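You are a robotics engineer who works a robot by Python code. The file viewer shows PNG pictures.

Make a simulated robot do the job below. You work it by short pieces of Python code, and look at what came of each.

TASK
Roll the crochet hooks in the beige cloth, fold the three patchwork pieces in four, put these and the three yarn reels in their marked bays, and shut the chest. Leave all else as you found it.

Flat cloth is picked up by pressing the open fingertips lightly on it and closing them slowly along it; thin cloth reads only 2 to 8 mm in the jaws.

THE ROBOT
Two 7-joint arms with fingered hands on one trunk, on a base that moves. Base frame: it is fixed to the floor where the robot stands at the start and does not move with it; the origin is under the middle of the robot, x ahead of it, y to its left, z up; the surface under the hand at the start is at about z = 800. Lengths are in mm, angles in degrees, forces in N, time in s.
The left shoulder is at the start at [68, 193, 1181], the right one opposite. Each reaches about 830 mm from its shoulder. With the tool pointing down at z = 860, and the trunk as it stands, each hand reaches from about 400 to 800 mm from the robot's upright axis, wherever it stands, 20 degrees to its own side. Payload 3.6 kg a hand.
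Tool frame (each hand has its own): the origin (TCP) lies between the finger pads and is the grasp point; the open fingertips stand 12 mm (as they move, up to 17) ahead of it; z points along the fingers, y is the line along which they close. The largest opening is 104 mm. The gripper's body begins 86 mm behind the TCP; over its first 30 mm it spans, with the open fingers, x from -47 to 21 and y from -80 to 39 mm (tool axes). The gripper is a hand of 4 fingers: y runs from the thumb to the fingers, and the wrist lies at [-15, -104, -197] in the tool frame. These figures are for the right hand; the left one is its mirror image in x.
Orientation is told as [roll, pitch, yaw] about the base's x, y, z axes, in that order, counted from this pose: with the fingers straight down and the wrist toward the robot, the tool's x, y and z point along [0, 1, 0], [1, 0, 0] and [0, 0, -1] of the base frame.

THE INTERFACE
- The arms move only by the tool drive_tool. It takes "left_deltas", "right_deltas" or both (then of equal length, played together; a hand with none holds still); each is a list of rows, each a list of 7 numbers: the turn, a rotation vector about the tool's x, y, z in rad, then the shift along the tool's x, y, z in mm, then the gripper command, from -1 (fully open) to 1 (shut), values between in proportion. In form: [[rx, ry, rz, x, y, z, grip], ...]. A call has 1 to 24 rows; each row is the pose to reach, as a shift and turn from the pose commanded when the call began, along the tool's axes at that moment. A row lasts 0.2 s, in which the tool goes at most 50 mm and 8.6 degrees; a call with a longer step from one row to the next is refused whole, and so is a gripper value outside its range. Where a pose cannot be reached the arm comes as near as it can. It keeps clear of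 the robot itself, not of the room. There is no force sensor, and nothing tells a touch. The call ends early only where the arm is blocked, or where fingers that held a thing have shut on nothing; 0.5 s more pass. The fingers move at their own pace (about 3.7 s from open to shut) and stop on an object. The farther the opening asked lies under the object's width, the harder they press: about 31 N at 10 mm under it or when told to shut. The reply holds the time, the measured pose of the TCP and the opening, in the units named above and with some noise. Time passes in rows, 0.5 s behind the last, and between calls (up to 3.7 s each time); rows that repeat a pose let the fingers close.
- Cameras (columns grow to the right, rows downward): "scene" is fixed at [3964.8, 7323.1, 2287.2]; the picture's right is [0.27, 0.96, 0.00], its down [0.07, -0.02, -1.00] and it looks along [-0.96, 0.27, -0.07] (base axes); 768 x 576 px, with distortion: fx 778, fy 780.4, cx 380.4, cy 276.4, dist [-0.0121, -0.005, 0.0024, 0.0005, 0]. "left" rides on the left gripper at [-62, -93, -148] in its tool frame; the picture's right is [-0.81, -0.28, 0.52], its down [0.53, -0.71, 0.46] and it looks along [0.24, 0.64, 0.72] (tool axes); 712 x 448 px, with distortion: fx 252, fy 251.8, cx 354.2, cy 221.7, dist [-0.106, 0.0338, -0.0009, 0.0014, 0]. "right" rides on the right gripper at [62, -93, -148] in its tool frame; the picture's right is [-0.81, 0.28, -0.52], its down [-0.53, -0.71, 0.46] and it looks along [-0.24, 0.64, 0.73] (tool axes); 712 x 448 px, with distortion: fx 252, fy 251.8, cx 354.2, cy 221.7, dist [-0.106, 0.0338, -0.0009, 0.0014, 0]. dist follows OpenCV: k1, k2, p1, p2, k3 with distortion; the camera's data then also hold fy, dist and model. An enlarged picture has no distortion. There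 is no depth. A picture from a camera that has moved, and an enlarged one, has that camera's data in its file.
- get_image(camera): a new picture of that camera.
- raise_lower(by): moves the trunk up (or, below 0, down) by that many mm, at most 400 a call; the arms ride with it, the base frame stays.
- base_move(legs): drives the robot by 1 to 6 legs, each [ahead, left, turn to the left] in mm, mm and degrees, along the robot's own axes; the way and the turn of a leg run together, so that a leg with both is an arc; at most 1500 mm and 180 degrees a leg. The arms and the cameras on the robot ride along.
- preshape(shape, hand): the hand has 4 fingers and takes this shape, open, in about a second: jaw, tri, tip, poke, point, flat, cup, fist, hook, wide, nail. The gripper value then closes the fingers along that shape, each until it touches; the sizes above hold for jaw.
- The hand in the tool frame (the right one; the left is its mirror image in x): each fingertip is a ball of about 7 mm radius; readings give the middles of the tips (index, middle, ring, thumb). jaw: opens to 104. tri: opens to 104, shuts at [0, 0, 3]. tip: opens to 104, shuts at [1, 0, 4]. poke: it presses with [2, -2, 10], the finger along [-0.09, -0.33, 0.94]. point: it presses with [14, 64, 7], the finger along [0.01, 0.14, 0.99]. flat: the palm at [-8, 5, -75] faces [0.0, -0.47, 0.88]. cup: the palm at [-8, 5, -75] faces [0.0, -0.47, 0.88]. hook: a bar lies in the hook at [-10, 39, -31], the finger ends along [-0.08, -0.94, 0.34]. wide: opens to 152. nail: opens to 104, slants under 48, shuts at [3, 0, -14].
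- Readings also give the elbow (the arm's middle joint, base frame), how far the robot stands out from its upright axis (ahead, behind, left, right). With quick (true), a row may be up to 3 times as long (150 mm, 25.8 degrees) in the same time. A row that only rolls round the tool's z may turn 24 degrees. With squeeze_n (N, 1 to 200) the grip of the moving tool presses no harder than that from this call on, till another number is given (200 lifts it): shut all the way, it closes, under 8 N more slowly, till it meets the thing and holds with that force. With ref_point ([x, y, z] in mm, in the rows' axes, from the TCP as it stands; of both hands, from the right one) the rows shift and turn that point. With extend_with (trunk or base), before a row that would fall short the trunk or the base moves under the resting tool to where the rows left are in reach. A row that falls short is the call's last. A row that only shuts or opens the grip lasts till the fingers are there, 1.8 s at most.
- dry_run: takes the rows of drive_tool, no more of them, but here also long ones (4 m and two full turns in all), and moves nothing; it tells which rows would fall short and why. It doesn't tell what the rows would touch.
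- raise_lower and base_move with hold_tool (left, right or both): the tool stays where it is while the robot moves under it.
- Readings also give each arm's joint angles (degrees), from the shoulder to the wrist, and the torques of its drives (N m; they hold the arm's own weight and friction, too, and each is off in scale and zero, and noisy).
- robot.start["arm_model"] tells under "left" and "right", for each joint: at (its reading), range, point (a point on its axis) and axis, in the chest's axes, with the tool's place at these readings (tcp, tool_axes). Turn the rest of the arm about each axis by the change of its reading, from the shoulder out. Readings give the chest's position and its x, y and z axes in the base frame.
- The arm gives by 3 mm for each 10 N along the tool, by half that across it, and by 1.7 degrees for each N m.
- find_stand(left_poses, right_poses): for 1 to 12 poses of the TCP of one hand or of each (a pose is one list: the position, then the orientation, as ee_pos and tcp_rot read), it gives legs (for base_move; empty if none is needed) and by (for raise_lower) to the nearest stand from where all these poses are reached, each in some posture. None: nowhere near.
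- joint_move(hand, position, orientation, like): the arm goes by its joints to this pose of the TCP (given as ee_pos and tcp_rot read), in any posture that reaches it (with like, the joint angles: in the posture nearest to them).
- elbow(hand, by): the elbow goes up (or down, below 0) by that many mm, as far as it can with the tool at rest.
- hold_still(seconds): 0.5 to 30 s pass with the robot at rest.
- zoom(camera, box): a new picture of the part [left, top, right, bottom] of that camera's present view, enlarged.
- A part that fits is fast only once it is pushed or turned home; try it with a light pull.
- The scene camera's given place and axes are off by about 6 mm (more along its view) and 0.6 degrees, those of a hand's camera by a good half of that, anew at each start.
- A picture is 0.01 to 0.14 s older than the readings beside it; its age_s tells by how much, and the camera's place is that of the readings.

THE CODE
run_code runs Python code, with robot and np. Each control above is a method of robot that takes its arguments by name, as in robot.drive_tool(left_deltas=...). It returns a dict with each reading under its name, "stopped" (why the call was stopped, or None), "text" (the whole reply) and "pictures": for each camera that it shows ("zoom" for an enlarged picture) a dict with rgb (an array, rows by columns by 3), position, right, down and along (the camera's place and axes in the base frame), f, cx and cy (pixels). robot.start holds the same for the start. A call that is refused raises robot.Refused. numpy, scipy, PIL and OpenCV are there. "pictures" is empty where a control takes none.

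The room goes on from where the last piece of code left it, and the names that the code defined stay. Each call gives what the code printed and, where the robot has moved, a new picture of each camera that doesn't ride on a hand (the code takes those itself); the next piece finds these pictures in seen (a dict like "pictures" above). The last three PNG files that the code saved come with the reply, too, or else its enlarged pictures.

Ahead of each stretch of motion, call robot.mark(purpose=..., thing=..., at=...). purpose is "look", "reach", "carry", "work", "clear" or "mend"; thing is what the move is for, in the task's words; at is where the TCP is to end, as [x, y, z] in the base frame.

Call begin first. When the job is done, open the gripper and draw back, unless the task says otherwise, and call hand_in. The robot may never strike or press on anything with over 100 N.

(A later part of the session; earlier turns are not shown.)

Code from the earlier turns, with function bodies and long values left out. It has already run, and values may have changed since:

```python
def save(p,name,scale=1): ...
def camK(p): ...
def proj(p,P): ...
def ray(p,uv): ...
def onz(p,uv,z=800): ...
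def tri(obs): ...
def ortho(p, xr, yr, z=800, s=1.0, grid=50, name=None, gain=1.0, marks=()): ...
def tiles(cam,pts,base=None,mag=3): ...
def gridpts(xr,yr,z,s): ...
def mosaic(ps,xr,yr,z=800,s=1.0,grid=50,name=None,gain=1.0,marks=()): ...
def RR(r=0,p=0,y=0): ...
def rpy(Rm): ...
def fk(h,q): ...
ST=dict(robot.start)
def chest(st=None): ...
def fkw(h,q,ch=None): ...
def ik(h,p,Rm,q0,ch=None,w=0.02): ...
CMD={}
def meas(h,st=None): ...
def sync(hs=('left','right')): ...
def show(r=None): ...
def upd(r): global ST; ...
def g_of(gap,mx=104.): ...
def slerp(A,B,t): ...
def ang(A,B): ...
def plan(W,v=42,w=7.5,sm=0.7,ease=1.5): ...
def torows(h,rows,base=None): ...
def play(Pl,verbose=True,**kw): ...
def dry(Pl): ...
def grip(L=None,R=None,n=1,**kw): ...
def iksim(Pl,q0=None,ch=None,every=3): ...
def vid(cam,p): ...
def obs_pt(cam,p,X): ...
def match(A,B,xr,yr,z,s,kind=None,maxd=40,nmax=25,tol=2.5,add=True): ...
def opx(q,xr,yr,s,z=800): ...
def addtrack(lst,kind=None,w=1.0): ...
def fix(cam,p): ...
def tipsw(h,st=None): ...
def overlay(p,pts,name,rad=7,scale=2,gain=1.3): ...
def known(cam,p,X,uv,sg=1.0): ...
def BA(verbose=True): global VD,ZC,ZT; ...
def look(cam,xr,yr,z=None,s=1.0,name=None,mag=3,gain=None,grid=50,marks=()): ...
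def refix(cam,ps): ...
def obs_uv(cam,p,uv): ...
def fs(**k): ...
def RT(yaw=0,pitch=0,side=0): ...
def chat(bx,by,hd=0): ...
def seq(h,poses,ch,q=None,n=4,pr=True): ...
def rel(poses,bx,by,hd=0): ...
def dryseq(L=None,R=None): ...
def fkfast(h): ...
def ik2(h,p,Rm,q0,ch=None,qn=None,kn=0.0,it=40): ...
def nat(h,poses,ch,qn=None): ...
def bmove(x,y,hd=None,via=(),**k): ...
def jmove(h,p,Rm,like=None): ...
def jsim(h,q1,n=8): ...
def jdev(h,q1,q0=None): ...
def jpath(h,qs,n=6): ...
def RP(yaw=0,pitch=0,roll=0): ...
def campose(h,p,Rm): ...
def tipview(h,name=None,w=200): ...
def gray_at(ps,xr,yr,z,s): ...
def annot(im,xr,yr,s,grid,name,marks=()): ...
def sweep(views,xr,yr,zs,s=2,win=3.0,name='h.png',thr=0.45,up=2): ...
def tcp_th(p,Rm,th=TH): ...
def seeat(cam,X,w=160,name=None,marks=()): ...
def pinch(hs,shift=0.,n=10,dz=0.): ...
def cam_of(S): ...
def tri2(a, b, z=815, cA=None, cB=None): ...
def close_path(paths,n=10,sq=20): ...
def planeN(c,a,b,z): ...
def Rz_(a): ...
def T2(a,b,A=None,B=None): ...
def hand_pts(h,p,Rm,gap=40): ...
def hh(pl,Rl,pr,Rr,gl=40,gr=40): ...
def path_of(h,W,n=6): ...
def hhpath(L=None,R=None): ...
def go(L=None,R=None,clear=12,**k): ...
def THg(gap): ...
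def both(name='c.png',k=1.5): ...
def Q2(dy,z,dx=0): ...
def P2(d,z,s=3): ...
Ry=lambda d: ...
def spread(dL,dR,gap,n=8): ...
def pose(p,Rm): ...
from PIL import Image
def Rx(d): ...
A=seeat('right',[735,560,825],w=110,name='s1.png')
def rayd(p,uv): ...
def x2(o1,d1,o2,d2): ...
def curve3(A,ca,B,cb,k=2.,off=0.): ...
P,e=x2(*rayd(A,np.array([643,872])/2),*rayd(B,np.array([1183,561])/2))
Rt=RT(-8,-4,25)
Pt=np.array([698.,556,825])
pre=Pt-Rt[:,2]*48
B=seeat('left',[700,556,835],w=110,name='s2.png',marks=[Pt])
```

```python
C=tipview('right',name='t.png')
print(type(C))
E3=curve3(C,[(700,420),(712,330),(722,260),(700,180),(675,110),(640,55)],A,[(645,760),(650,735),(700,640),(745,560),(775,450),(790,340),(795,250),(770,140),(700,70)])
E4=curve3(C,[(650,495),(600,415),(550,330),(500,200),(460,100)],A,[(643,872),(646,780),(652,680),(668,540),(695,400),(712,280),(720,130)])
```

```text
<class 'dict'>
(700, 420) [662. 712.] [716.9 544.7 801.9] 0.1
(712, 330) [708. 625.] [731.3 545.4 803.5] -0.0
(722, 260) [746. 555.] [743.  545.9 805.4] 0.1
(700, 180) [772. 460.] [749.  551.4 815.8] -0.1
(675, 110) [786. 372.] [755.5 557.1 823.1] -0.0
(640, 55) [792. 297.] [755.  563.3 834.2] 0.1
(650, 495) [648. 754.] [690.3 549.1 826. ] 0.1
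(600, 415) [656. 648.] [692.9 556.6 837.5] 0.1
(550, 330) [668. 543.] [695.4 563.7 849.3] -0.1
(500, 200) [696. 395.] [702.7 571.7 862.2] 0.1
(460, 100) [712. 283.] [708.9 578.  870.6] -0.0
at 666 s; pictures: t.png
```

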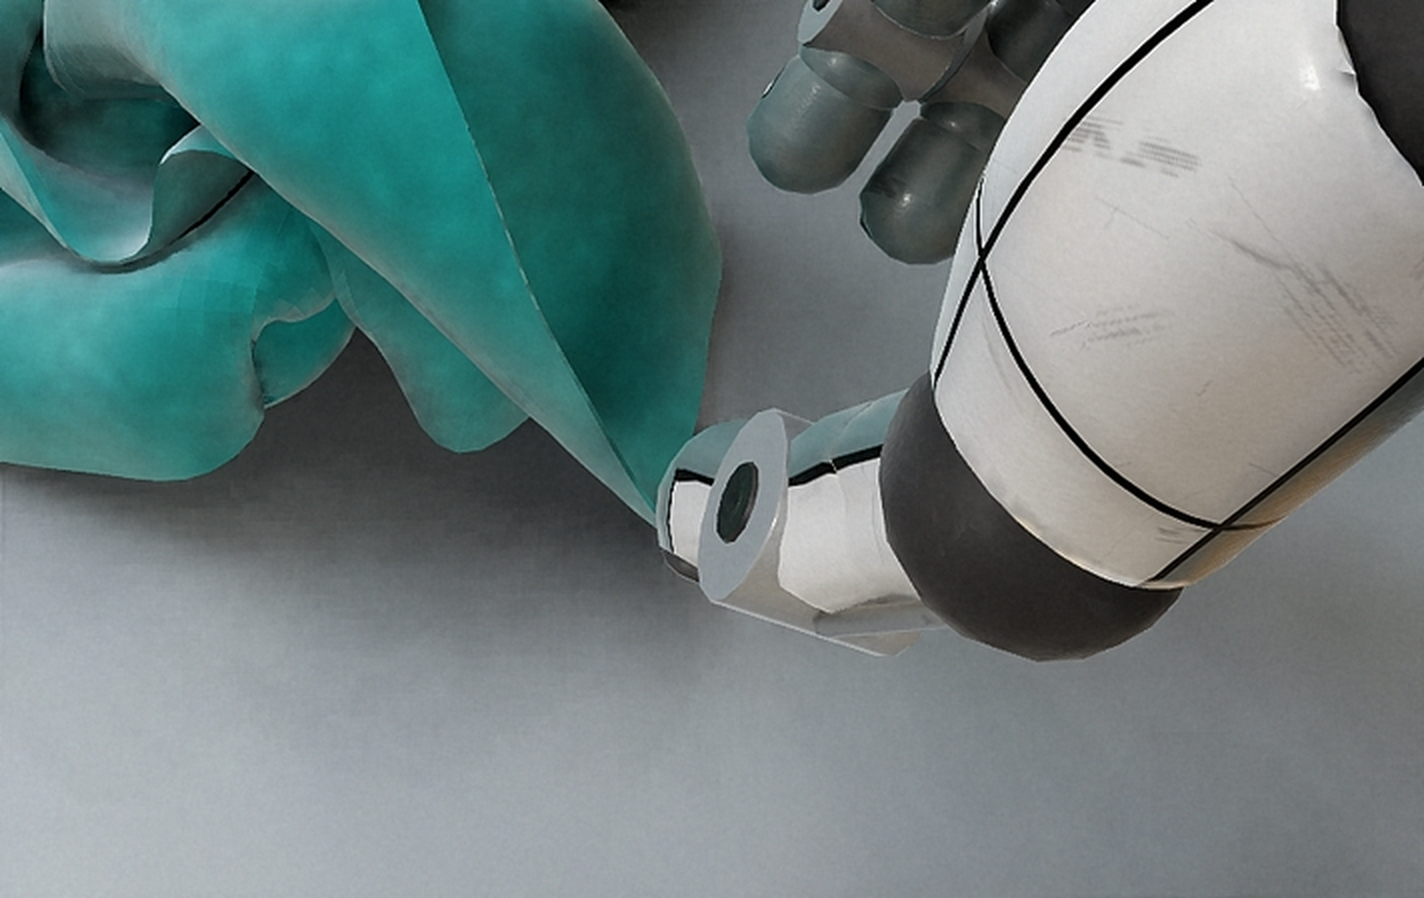

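```python
Pt=np.array([696.,555,824.5])
go(R=[(Pt,Rt,None)],v=16)
tipview('right',name='t0.png')
close_path({'right':(None,None)},n=7,sq=20)
show()
tipview('right',name='t.png')
B=seeat('left',[700,556,835],w=110,name='s2.png')
```

```text
NOTE ["right joints allow a turn about the tool's z of: [140.0, -30.0]"]
right rows 5 at [696.1 555.2 824.4] [25.1, -4.0, -8.0] err [ 0.1  0.2 -0.1] 0.1 gap 31.3 q [75, 51, -68, 98, 33, -42, 78]
right [696.1, 555.3, 825.0] gap 5.1 [[6.7, 10.1, 3.2], [-9.7, 6.8, 2.3], [-27.9, 5.9, -0.1], [0.2, -0.6, 0.1]]
t 670.1 stopped None base [97.6, 691.9, 3.0] chest [146.7, 692.2, 1191.4] bow 27.0
  left [589.8, 832.3, 975.3] [0.0, -8.4, -10.6] gap 40.8 jaw q [109.9, 55.2, -87.7, 129.5, 43.2, -69.5, 68.6] elb [343.0, 1135.0, 1159.0]
  right [696.1, 555.3, 825.0] [25.1, -4.0, -8.0] gap 5.1 jaw q [75.2, 50.6, -68.5, 97.8, 32.7, -42.0, 78.4] elb [356.0, 286.0, 1045.0]
at 670 s; pictures: scene, t0.png, t.png, s2.png
```

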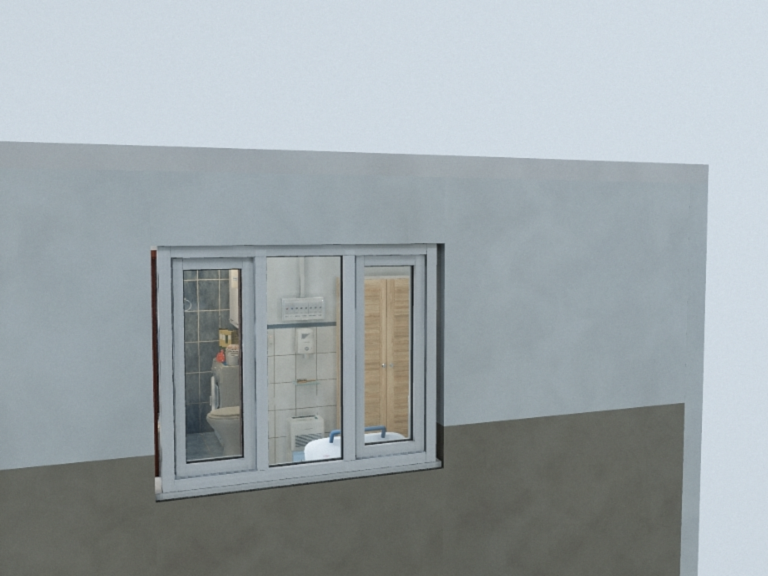

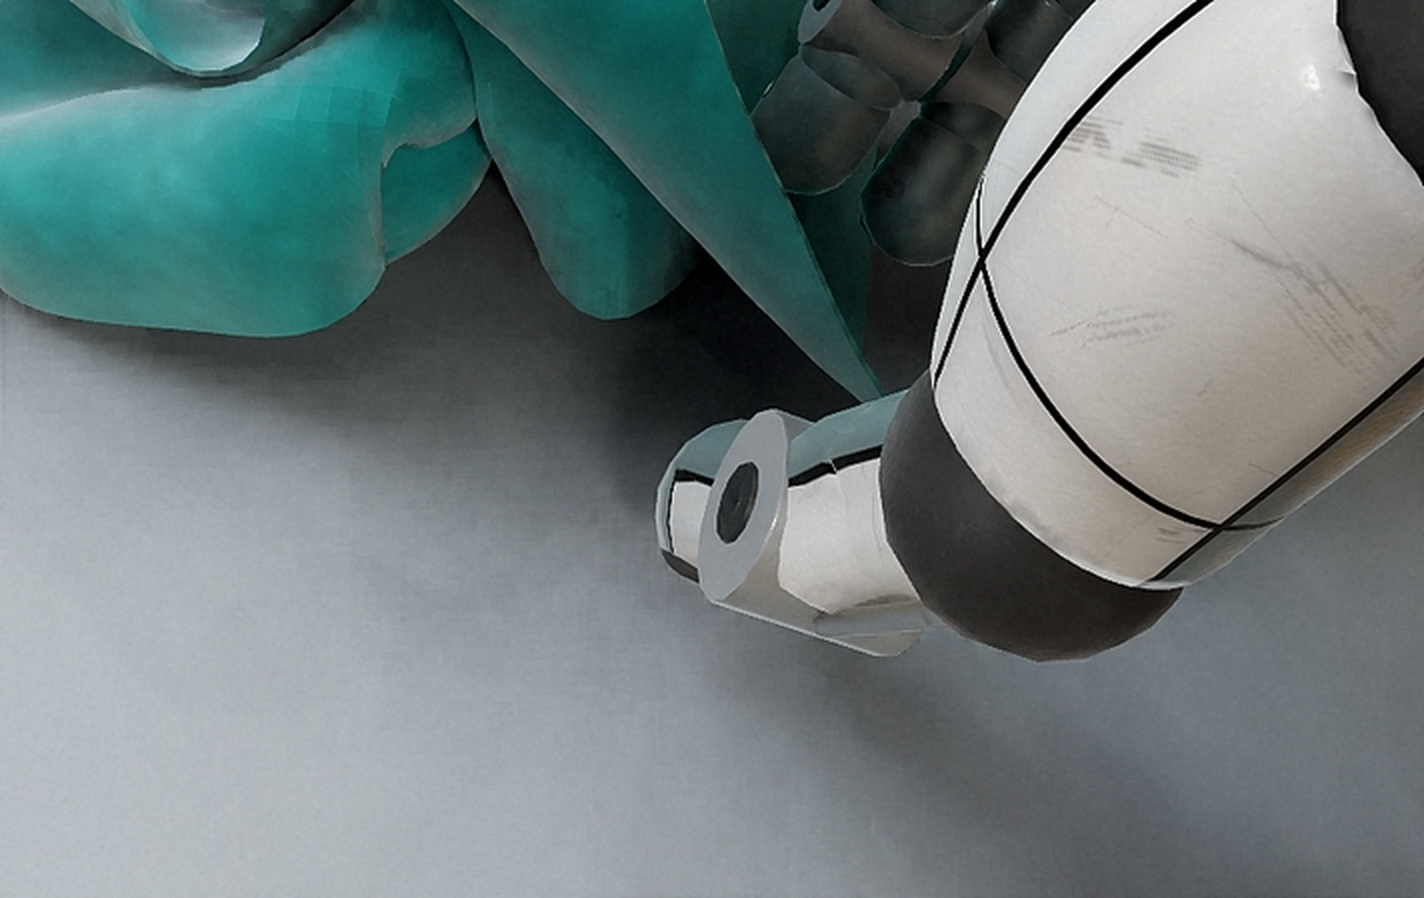

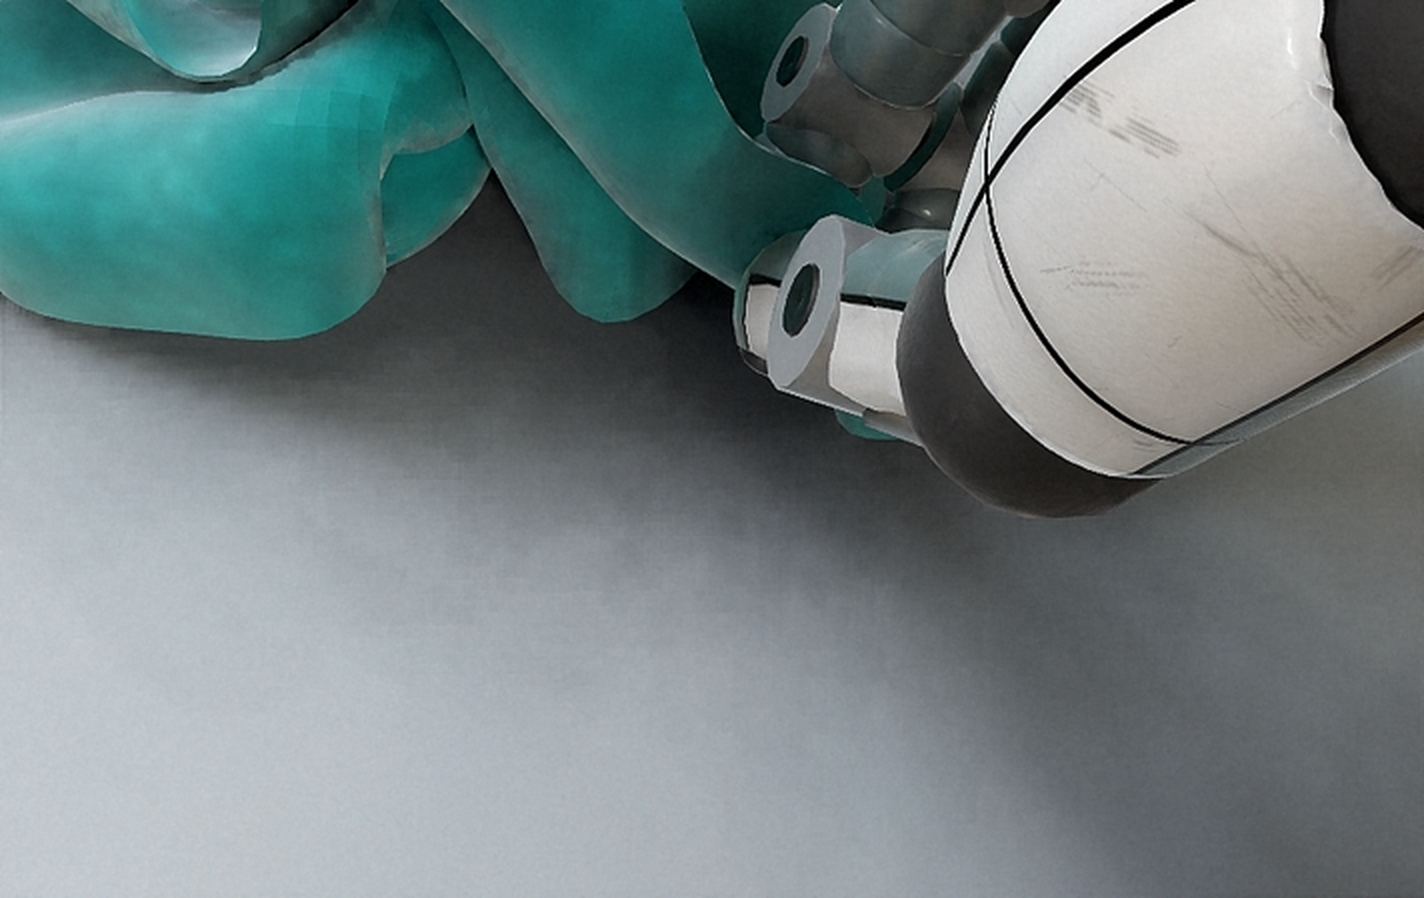

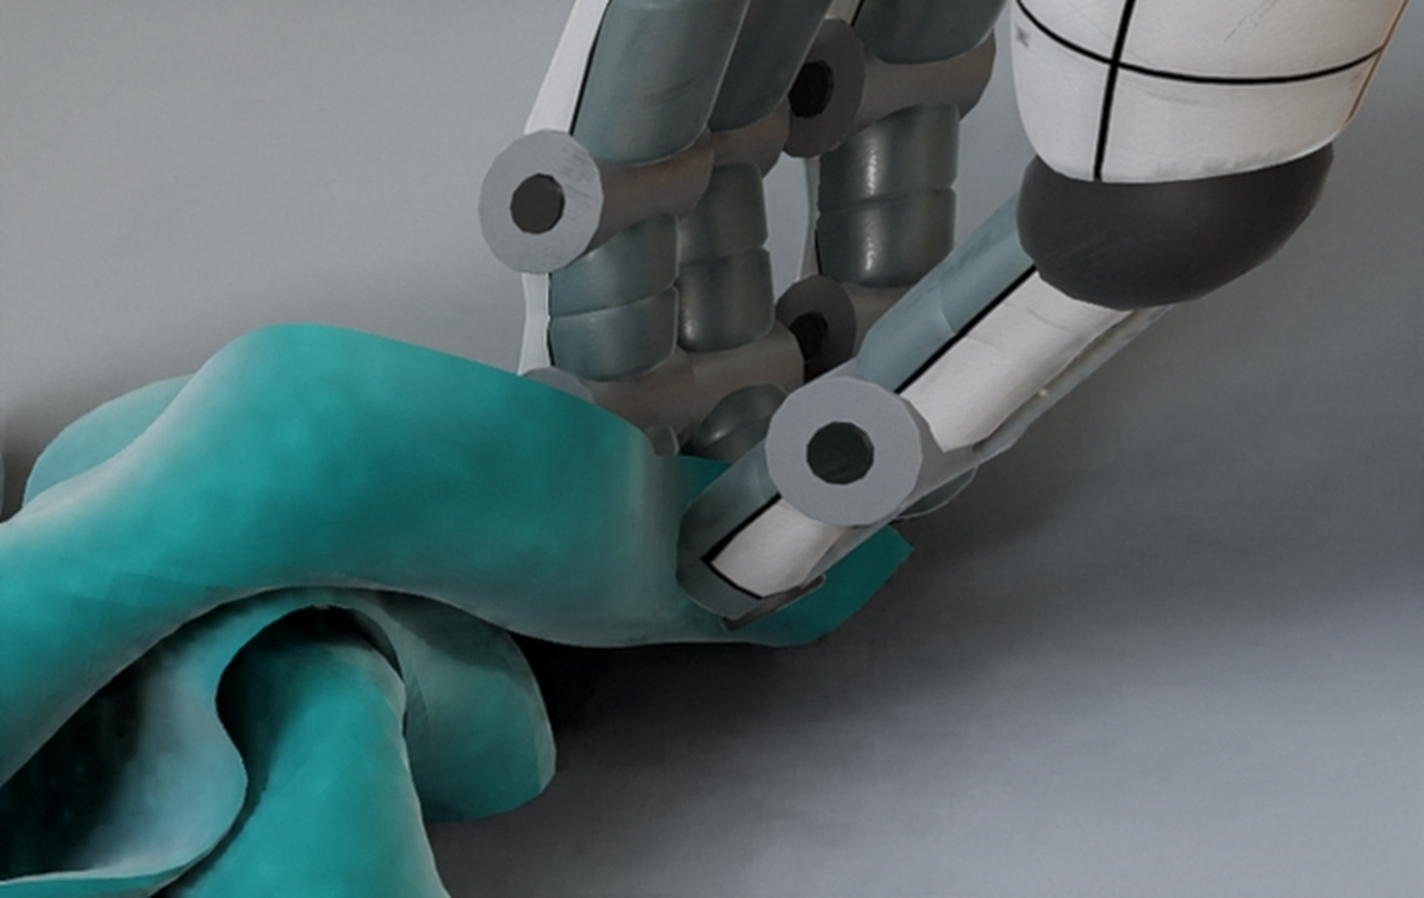

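```python
for pt in (-10,-25,-40):
  for P in ([660,600,1280],[620,600,1280]):
    print(pt,P); dryseq(R=[(np.array([700,585,950.]),RT(-4,-6,12)),(np.array([690,600,1120.]),RT(0,pt*.6,0)),(np.array(P,float),RT(0,pt,0))])
```

```text
-10 [660, 600, 1280]
every row is in reach
-10 [620, 600, 1280]
every row is in reach
-25 [660, 600, 1280]
every row is in reach
-25 [620, 600, 1280]
every row is in reach
-40 [660, 600, 1280]
every row is in reach
-40 [620, 600, 1280]
every row is in reach
at 670 s; pictures: scene
```

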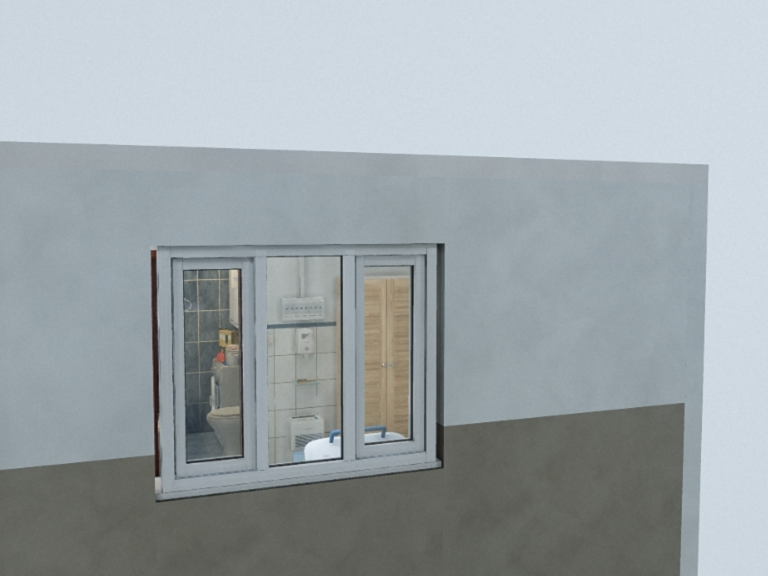

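```python
WR=[(np.array([702,585,950.]),RT(-4,-6,12),None),(np.array([695,605,1120.]),RT(0,-8,0),None),(np.array([680,610,1262.]),RT(0,-12,-5),None)]
WL=[(np.array([570,810,990.]),RT(-18,-36,0),None)]
dryseq(L=[w[:2] for w in WL],R=[w[:2] for w in WR])
robot.mark(purpose='work',thing='teal patchwork piece',at=[680,610,1262])
go(L=WL,R=WR,v=32)
show()
both('cur.png',1.4)
```

```text
Traceback (most recent call last):
  File "code241", line 3, in <module>
    dryseq(L=[w[:2] for w in WL],R=[w[:2] for w in WR])
    ~~~~~~^^^^^^^^^^^^^^^^^^^^^^^^^^^^^^^^^^^^^^^^^^^^^
  File "code17", line 9, in dryseq
    r=robot.dry_run(**a);print('\n'.join(l for l in r['text'].split('\n') if 'fingertips' not in l));return r
Refused: give rows for one hand, or as many for the one as for the other
at 670 s; pictures: none, as the robot has not moved
```

```python
def dry2(WL=None,WR=None):
    ok=True
    for k,W in (('L',WL),('R',WR)):
        if W:
            r=dryseq(**{k:[w[:2] for w in W]}); ok&=('every row is in reach' in r['text'])
    return ok
if dry2(WL,WR):
    robot.mark(purpose='work',thing='teal patchwork piece',at=[680,610,1262])
    go(L=WL,R=WR,v=32)
    show()
    both('cur.png',1.4)
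```

```text
every row is in reach
every row is in reach
Traceback (most recent call last):
  File "code242", line 9, in <module>
    go(L=WL,R=WR,v=32)
    ~~^^^^^^^^^^^^^^^^
  File "code134", line 32, in go
    return _go(L=L,R=R,**k)
  File "code6", line 70, in go
    return play(Pl,**kw)
  File "code6", line 48, in play
    r=upd(robot.drive_tool(**a,**kw))
          ~~~~~~~~~~~~~~~~^^^^^^^^^^
Refused: row 6 steps farther than a row can; nothing moved
at 670 s; pictures: scene
```

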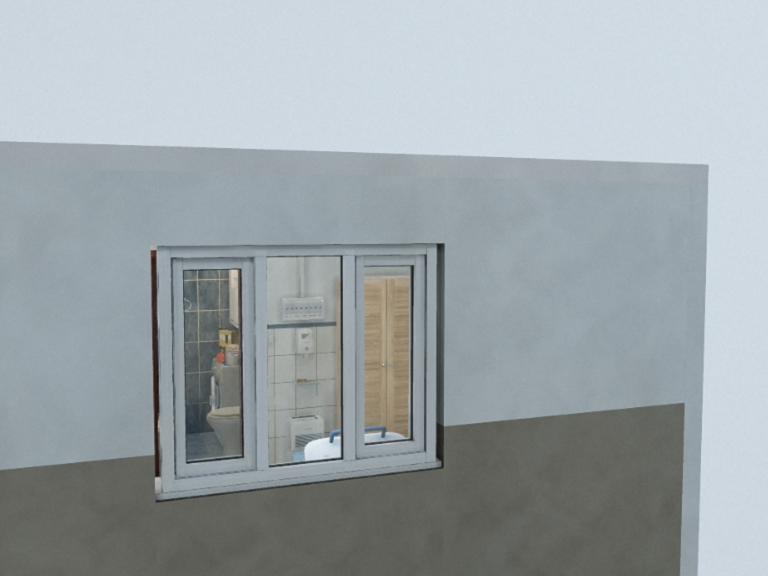

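```python
p0,R0_=CMD['left']; p1,R1_=WL[-1][:2]
WL=[(p0+(p1-p0)*t,slerp(R0_,R1_,t),None) for t in (.3,.65,1.)]
robot.mark(purpose='work',thing='teal patchwork piece',at=[680,610,1262])
go(L=WL,R=WR,v=32)
show()
both('cur.png',1.4)
```

```text
NOTE ["left joints allow a turn about the tool's z of: [60.0, -10.0]", "right joints allow a turn about the tool's z of: [100.0, -110.0]"]
left rows 16 at [570.2 810.2 989.9] [-0.2, -36.0, -17.8] err [ 0.2  0.2 -0.1] 0.2 gap 40.8 q [93, 64, -88, 143, -4, -59, 84]
right rows 16 at [ 679.5  610.6 1262.5] [-5.1, -12.0, 0.1] err [-0.5  0.6  0.5] 0.1 gap 1.6 q [133, 29, -63, 93, 58, -105, 53]
t 674.0 stopped None base [97.6, 691.8, 3.0] chest [146.7, 692.3, 1191.4] bow 27.0
  left [570.2, 810.2, 989.9] [-0.2, -36.0, -17.8] gap 40.8 jaw q [92.9, 63.6, -88.1, 142.7, -4.3, -59.2, 83.8] elb [292.0, 1159.0, 1116.0]
  right [679.5, 610.6, 1262.5] [-5.1, -12.0, 0.1] gap 1.6 jaw q [132.7, 28.7, -63.3, 93.2, 57.7, -104.7, 53.2] elb [452.0, 388.0, 1272.0]
at 675 s; pictures: scene, cur.png
```

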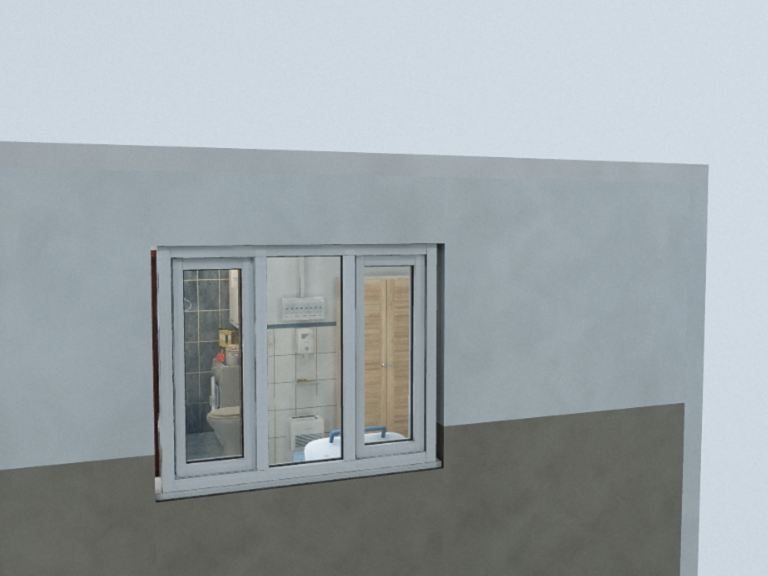

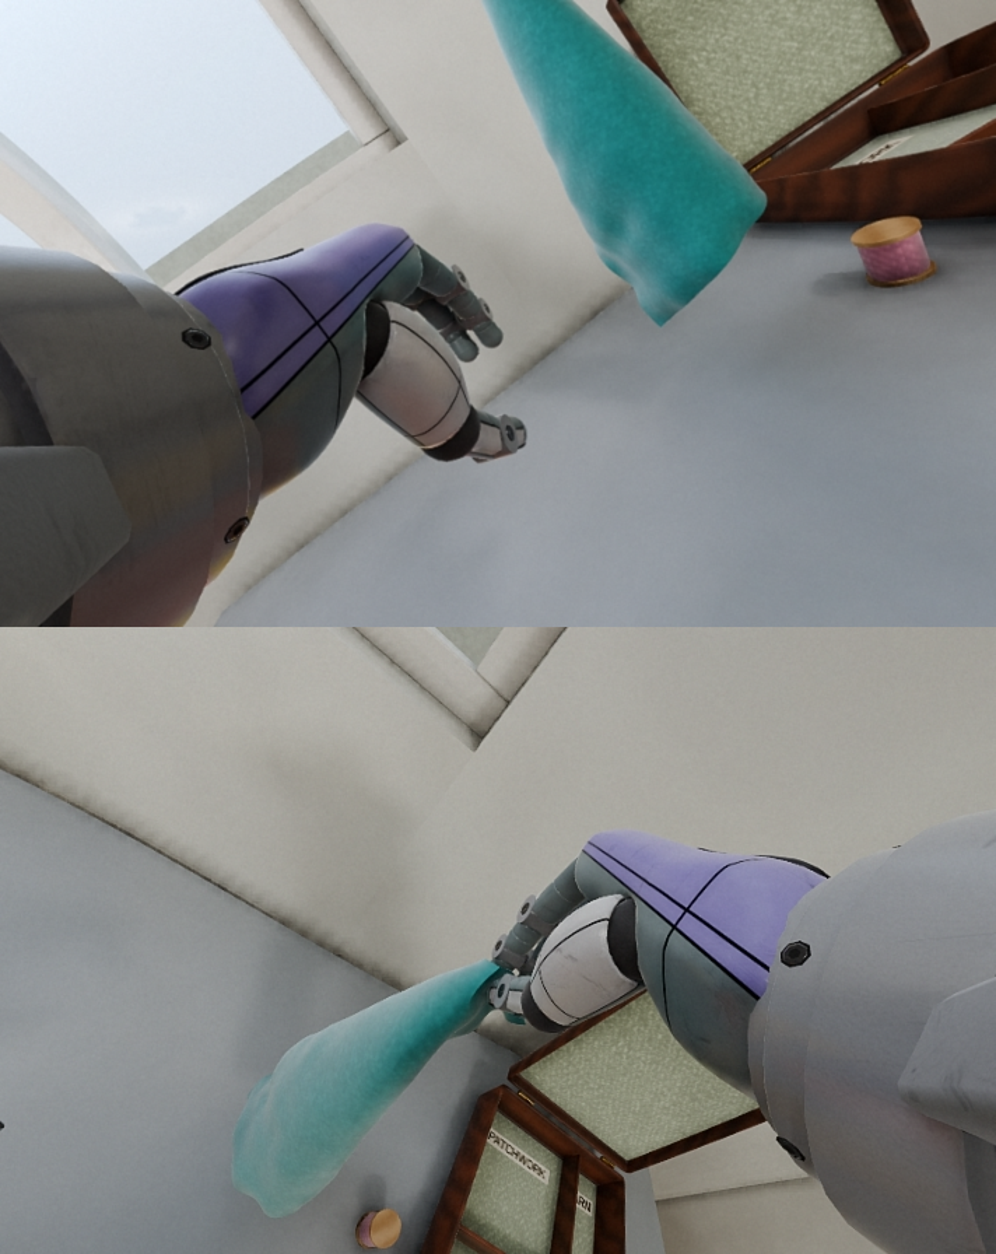

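```python
a=robot.zoom(camera='left',box=[330,0,620,250])['pictures']['zoom']
b=robot.zoom(camera='right',box=[130,200,400,440])['pictures']['zoom']
im=np.vstack([a['rgb'],np.clip(b['rgb']*1.2,0,255).astype(np.uint8)])
Image.fromarray(im).resize((int(im.shape[1]*1.4),int(im.shape[0]*1.4))).save('z.png')
for yw in (-60,-80,-100,-120):
  for P in ([660,600,1262],[640,560,1262]):
    print(yw,P); dryseq(R=[(np.array(P,float),RT(yw/2,-10,-3)),(np.array(P,float),RT(yw,-8,0))])
```

```text
-60 [660, 600, 1262]
every row is in reach
-60 [640, 560, 1262]
every row is in reach
-80 [660, 600, 1262]
every row is in reach
-80 [640, 560, 1262]
every row is in reach
-100 [660, 600, 1262]
right hand would fall short: row 2 (row 2: joint 3, 6 at its end (1 is at the shoulder); short by 1.0 mm and 12.0 degrees; no clear posture reaches the last pose from here; it does with the base 212.0 mm ahead and 212.0 to the left; it does with the tool turned by [17.0, -24.0, 3.0] degrees about the base axes; with extend_with the robot looks for a place from which the rows are in reach)
-100 [640, 560, 1262]
right hand would fall short: row 2 (row 2: joint 1, 3, 6 at its end (1 is at the shoulder); short by 2.0 mm and 6.0 degrees; the last pose is in reach with the trunk moved by 50.0 mm; with extend_with the robot looks for a place from which the rows are in reach)
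-120 [660, 600, 1262]
right hand would fall short: row 2 (row 2: joint 3, 6 at its end (1 is at the shoulder); short by 1.0 mm and 34.0 degrees; no clear posture reaches the last pose from here; it does with the base 212.0 mm ahead and 212.0 to the left; it does with the tool turned by [8.0, -29.0, 3.0] degrees about the base axes; with extend_with the robot looks for a place from which the rows are in reach)
-120 [640, 560, 1262]
right hand would fall short: row 2 (row 2: joint 1, 3, 6 at its end (1 is at the shoulder); short by 2.0 mm and 27.0 degrees; no clear posture reaches the last pose from here; it does with the base 212.0 mm ahead and 212.0 to the left; it does with the tool turned by [26.0, -15.0, 0.0] degrees about the base axes; with extend_with the robot looks for a place from which the rows are in reach)
at 678 s; pictures: scene, z.png
```

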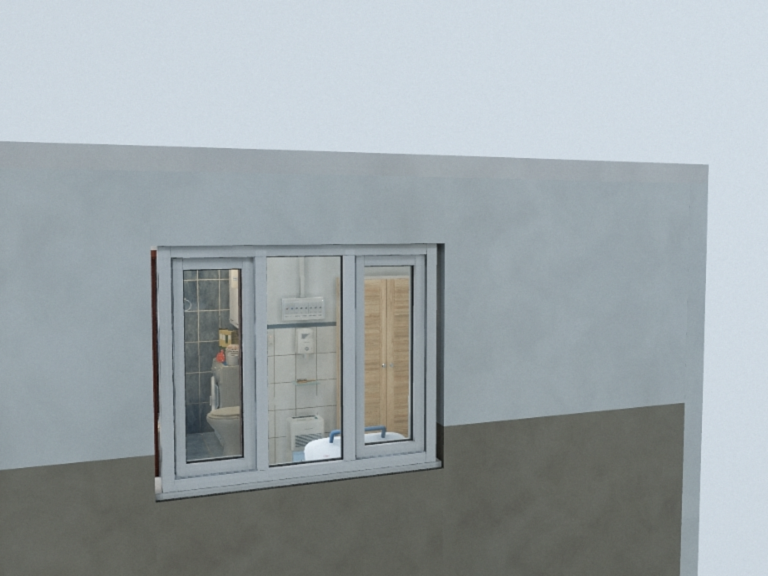

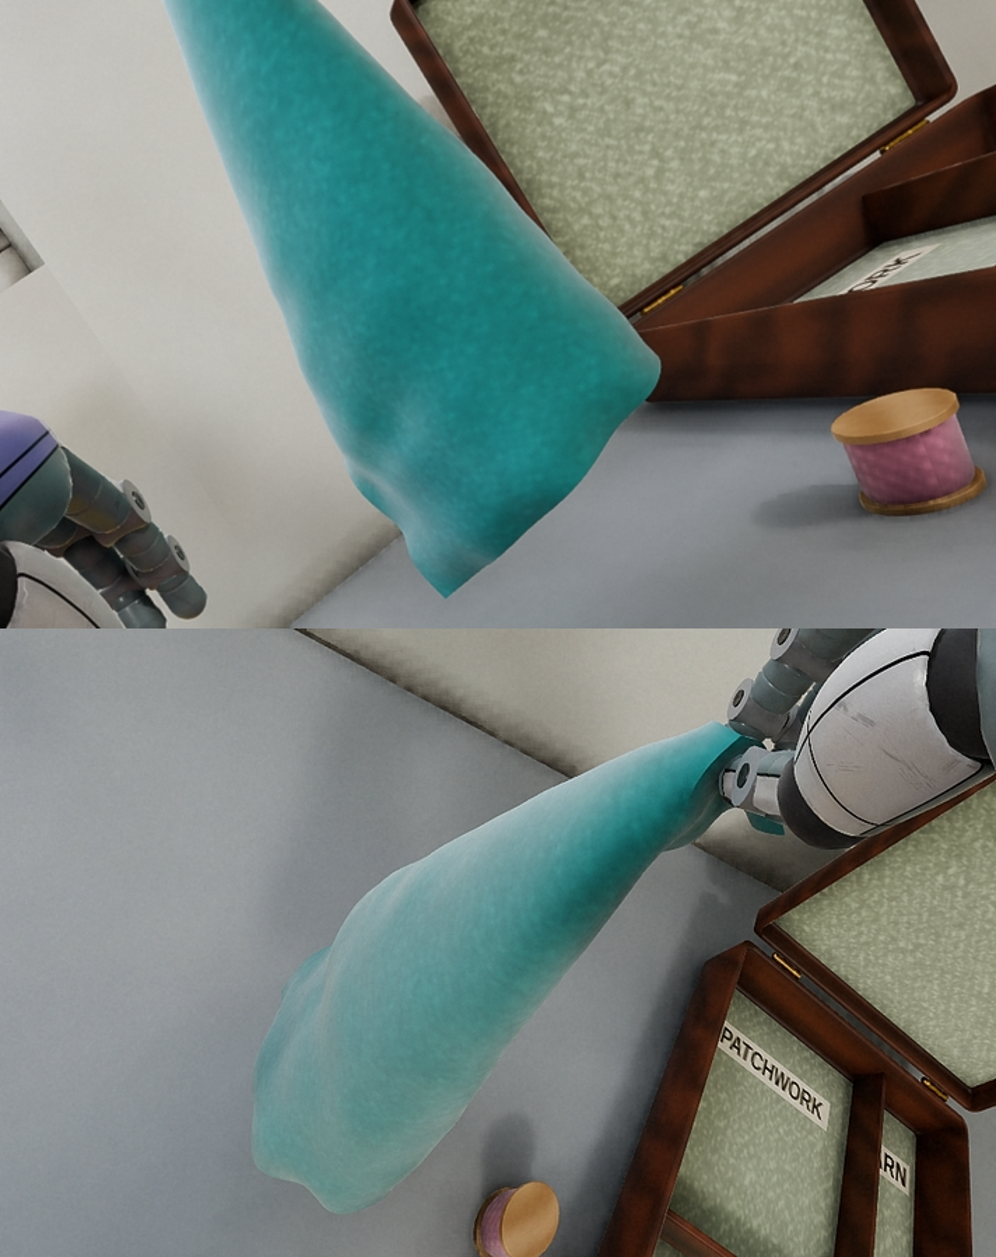

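```python
for uv in ([447,597],[660,370],[352,480]):
    o,d=rayd(a,np.array(uv)/1.4); 
    t=((np.array([680,620])-o[:2])@d[:2])/(d[:2]@d[:2]); print(uv,np.round(o+t*d))
P=np.array([660,590,1262.])
WR=[(np.array([670,600,1262.]),RT(-40,-10,-3),None),(P,RT(-80,-8,0),None)]
if dry2(None,WR):
    robot.mark(purpose='work',thing='teal patchwork piece',at=list(P))
    go(R=WR,v=32,w=6)
    show()
    both('cur.png',1.4)
```

```text
[447, 597] [703. 678. 880.]
[660, 370] [629. 569. 946.]
[352, 480] [705. 687. 971.]
every row is in reach
NOTE ["right joints allow a turn about the tool's z of: [10.0, -180.0]"]
right rows 15 at [ 660.   590.7 1262.5] [0.0, -8.1, -80.1] err [0.  0.7 0.5] 0.1 gap 1.6 q [164, -1, -130, 53, 107, -115, 111]
t 681.5 stopped None base [97.6, 691.9, 3.0] chest [146.9, 692.2, 1190.8] bow 27.0
  left [570.3, 810.3, 990.0] [-0.2, -36.0, -17.8] gap 40.8 jaw q [93.0, 63.7, -88.0, 142.8, -4.1, -59.2, 83.7] elb [292.0, 1159.0, 1116.0]
  right [660.0, 590.7, 1262.5] [0.0, -8.1, -80.1] gap 1.6 jaw q [163.7, -0.7, -129.5, 53.4, 106.6, -115.4, 110.6] elb [400.0, 538.0, 1396.0]
at 683 s; pictures: scene, cur.png
```

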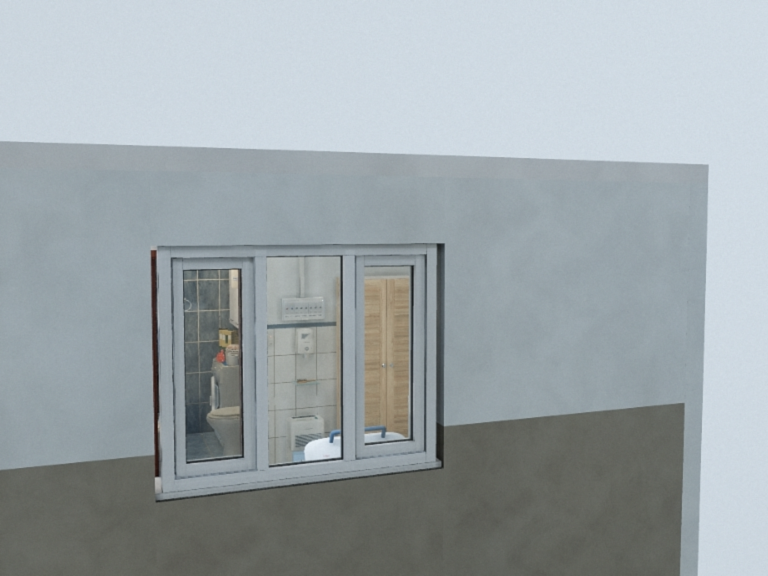

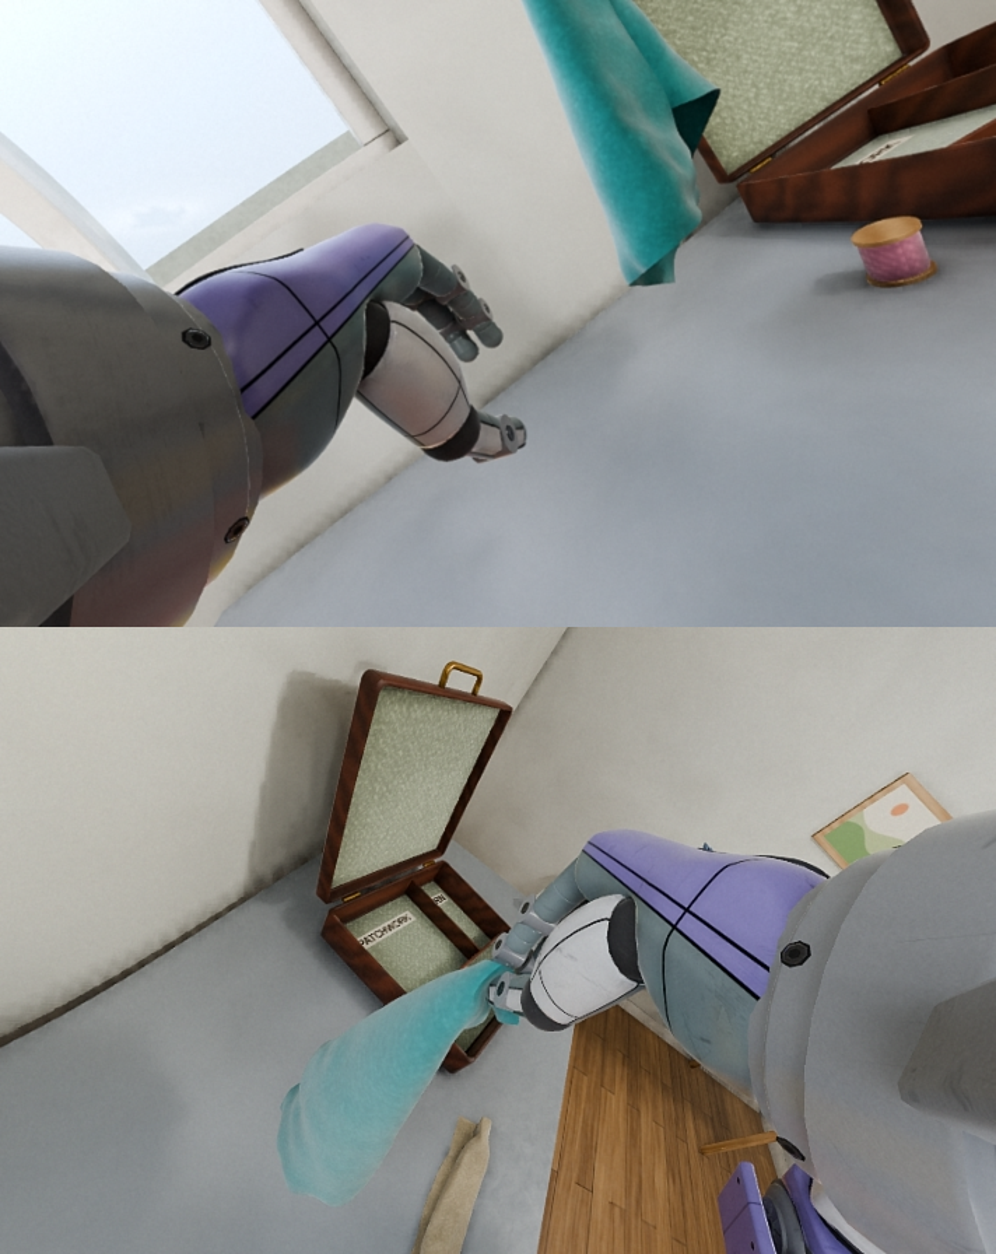

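```python
a=robot.zoom(camera='left',box=[340,0,580,220])['pictures']['zoom']
Image.fromarray(np.clip(a['rgb']*1.3,0,255).astype(np.uint8)).resize((int(a['rgb'].shape[1]*2),int(a['rgb'].shape[0]*2))).save('z.png')
print(a['position'],a['rgb'].shape)
```

```text
[ 398.   801.5 1055.5] (449, 712, 3)
at 683 s; pictures: z.png
```

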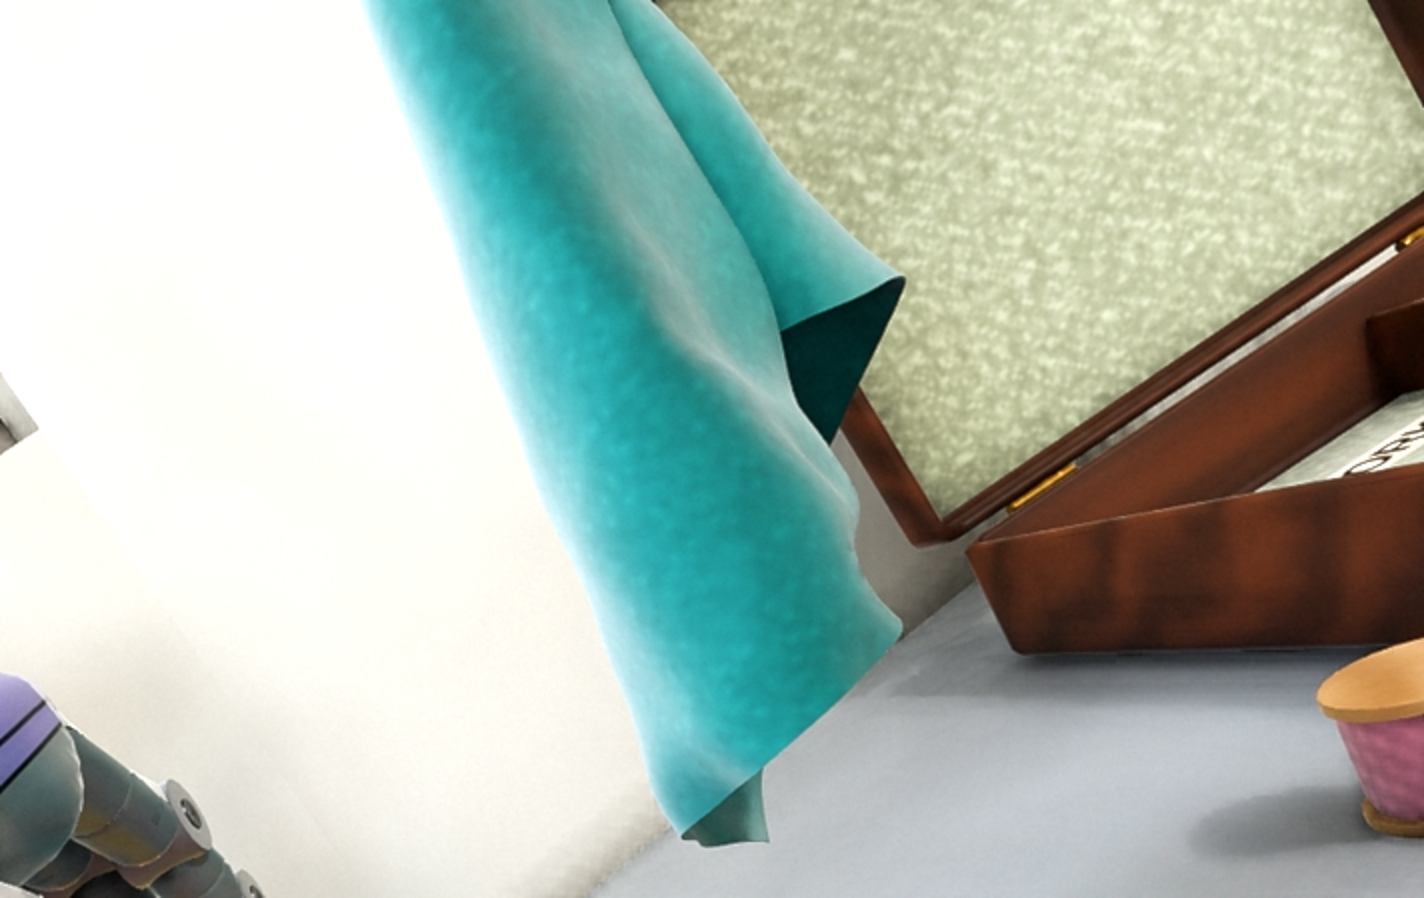

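```python
for yw,P,pt in ((110,[560,660,1262],-10),(120,[540,660,1262],-15),(120,[520,700,1262],-20),(100,[560,660,1262],-10)):
    P=np.array(P,float); p0=CMD['right'][0]
    W=[(p0+(P-p0)*t,RT(-80+(yw+80)*t,-8+(pt+8)*t,0),None) for t in (.25,.5,.75,1)]
    print(yw,P); dry2(None,W)
p0,R0_=CMD['left']
WL=[(p0+(np.array([620,900,990.])-p0)*t,slerp(R0_,RT(-85,-45,0),t),None) for t in (.25,.5,.75,1)]
dry2(WL)
```

```text
110 [ 560.  660. 1262.]
right hand would fall short: row 4 (row 4: joint 1, 6 at its end (1 is at the shoulder); short by 19.0 mm and 190.0 degrees; another posture of the arm reaches the last pose; with extend_with the robot looks for a place from which the rows are in reach)
120 [ 540.  660. 1262.]
right hand would fall short: row 4 (row 4: joint 1, 6 at its end (1 is at the shoulder); short by 22.0 mm and 186.0 degrees; another posture of the arm reaches the last pose; with extend_with the robot looks for a place from which the rows are in reach)
120 [ 520.  700. 1262.]
right hand would fall short: row 4 (row 4: joint 1, 6 at its end (1 is at the shoulder); short by 28.0 mm and 191.0 degrees; another posture of the arm reaches the last pose; with extend_with the robot looks for a place from which the rows are in reach)
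100 [ 560.  660. 1262.]
every row is in reach
every row is in reach
at 683 s; pictures: scene
```

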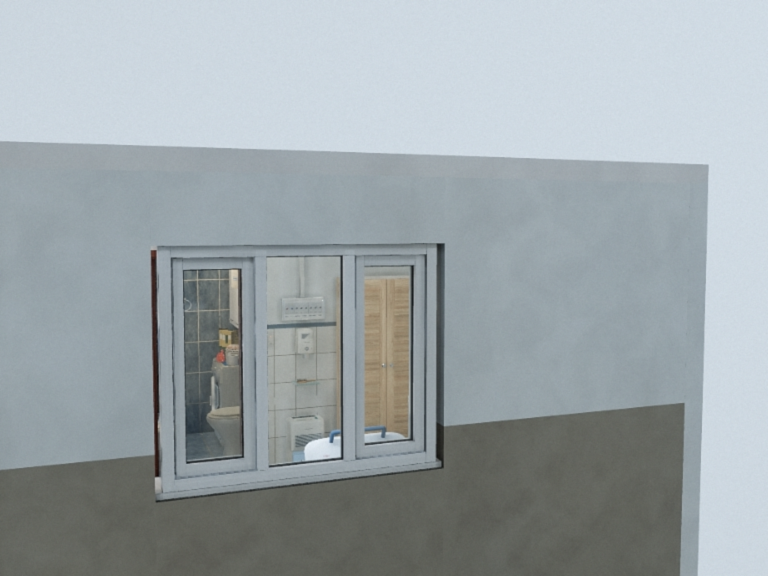

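```python
P=np.array([570,650,1262.]); p0=CMD['right'][0]; yw=98; pt=-10
WR=[(p0+(P-p0)*t,RT(-80+(yw+80)*t,-8+(pt+8)*t,0),None) for t in (.25,.5,.75,1)]
if dry2(WL,WR):
    robot.mark(purpose='reach',thing='teal patchwork piece',at=[620,900,990])
    go(L=WL,R=WR,v=32,w=8)
    show()
    both('cur.png',1.4)
```

```text
every row is in reach
every row is in reach
NOTE ["left joints allow a turn about the tool's z of: [270.0, -80.0]", "right joints allow a turn about the tool's z of: [180.0, -40.0]"]
left rows 24 at [620.  899.6 990.4] [0.3, -45.1, -85.2] err [ 0.  -0.4  0.4] 0.2 gap 40.8 q [104, 55, -93, 68, -6, 73, 76]
right rows 24 at [ 569.6  650.7 1262.3] [-0.1, -10.2, 98.0] err [-0.4  0.7  0.3] 0.2 gap 1.9 q [132, 36, -64, 79, 129, -90, -36]
t 688.0 stopped None base [97.6, 691.8, 3.0] chest [146.8, 692.3, 1190.9] bow 27.0
  left [620.0, 899.6, 990.4] [0.3, -45.1, -85.2] gap 40.8 jaw q [103.6, 55.3, -92.6, 68.1, -5.8, 73.1, 75.9] elb [338.0, 1135.0, 1134.0]
  right [569.6, 650.7, 1262.3] [-0.1, -10.2, 98.0] gap 1.9 jaw q [132.0, 35.6, -63.6, 79.1, 129.1, -89.6, -35.6] elb [439.0, 354.0, 1264.0]
at 689 s; pictures: scene, cur.png
```

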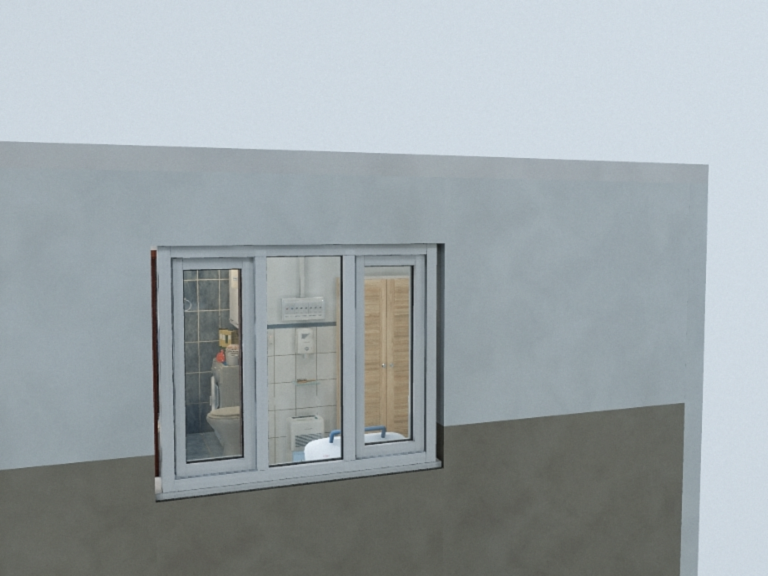

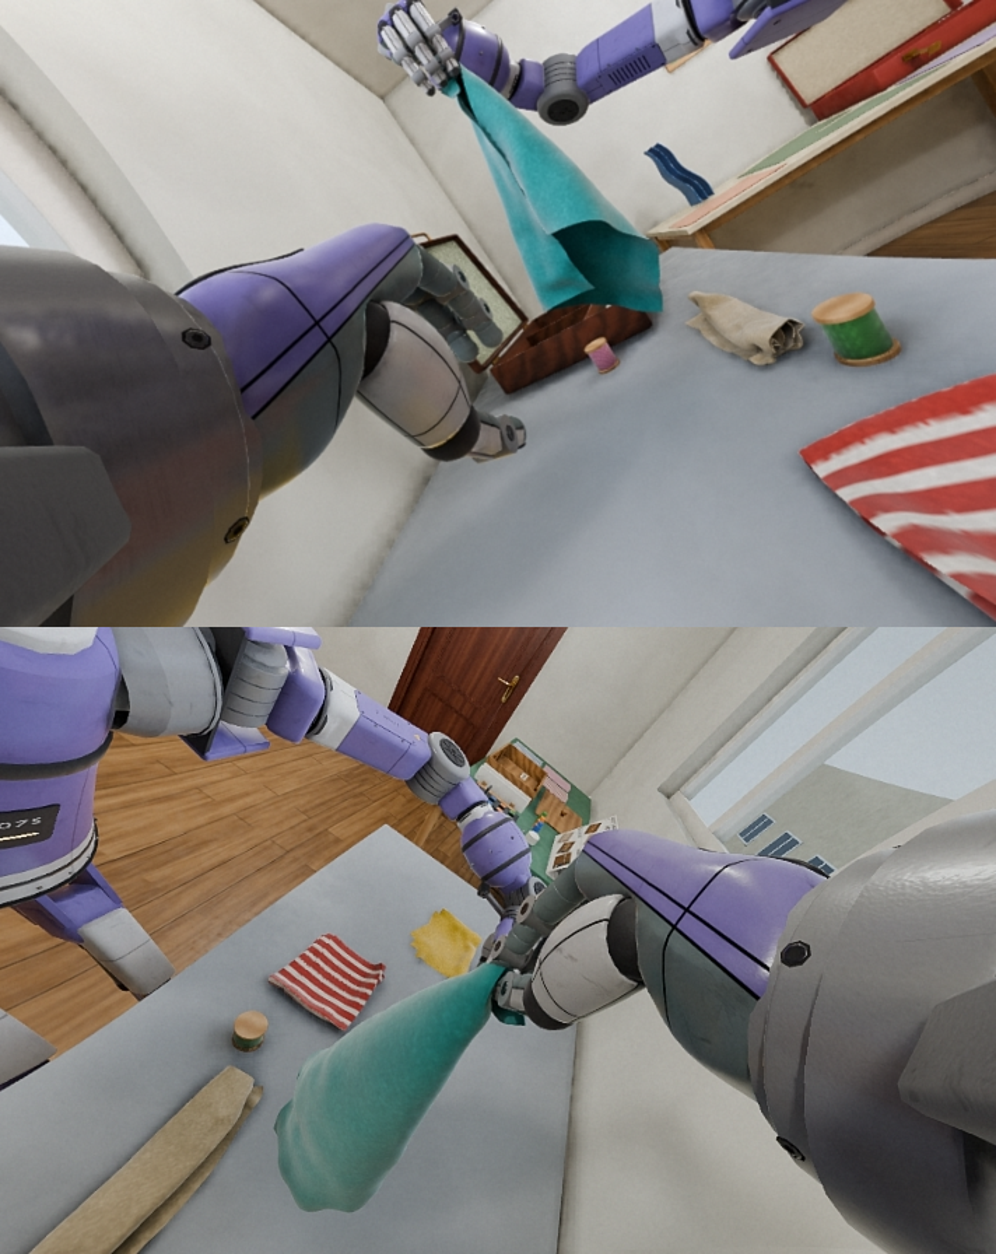

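```python
a=robot.zoom(camera='left',box=[340,120,500,240])['pictures']['zoom']
def sv(p,name,k=2,g=1.3,gam=.8):
    im=np.clip((p['rgb']/255.)**gam*255*g,0,255).astype(np.uint8)
    Image.fromarray(im).resize((int(im.shape[1]*k),int(im.shape[0]*k)),Image.BICUBIC).save(name)
sv(a,'z.png',g=1.1)
b=robot.zoom(camera='left',box=[280,30,440,150])['pictures']['zoom']
sv(b,'z2.png',g=1.1)
print(a['position'])
```

```text
[ 543.7 1064.3 1028.9]
at 691 s; pictures: z.png, z2.png
```

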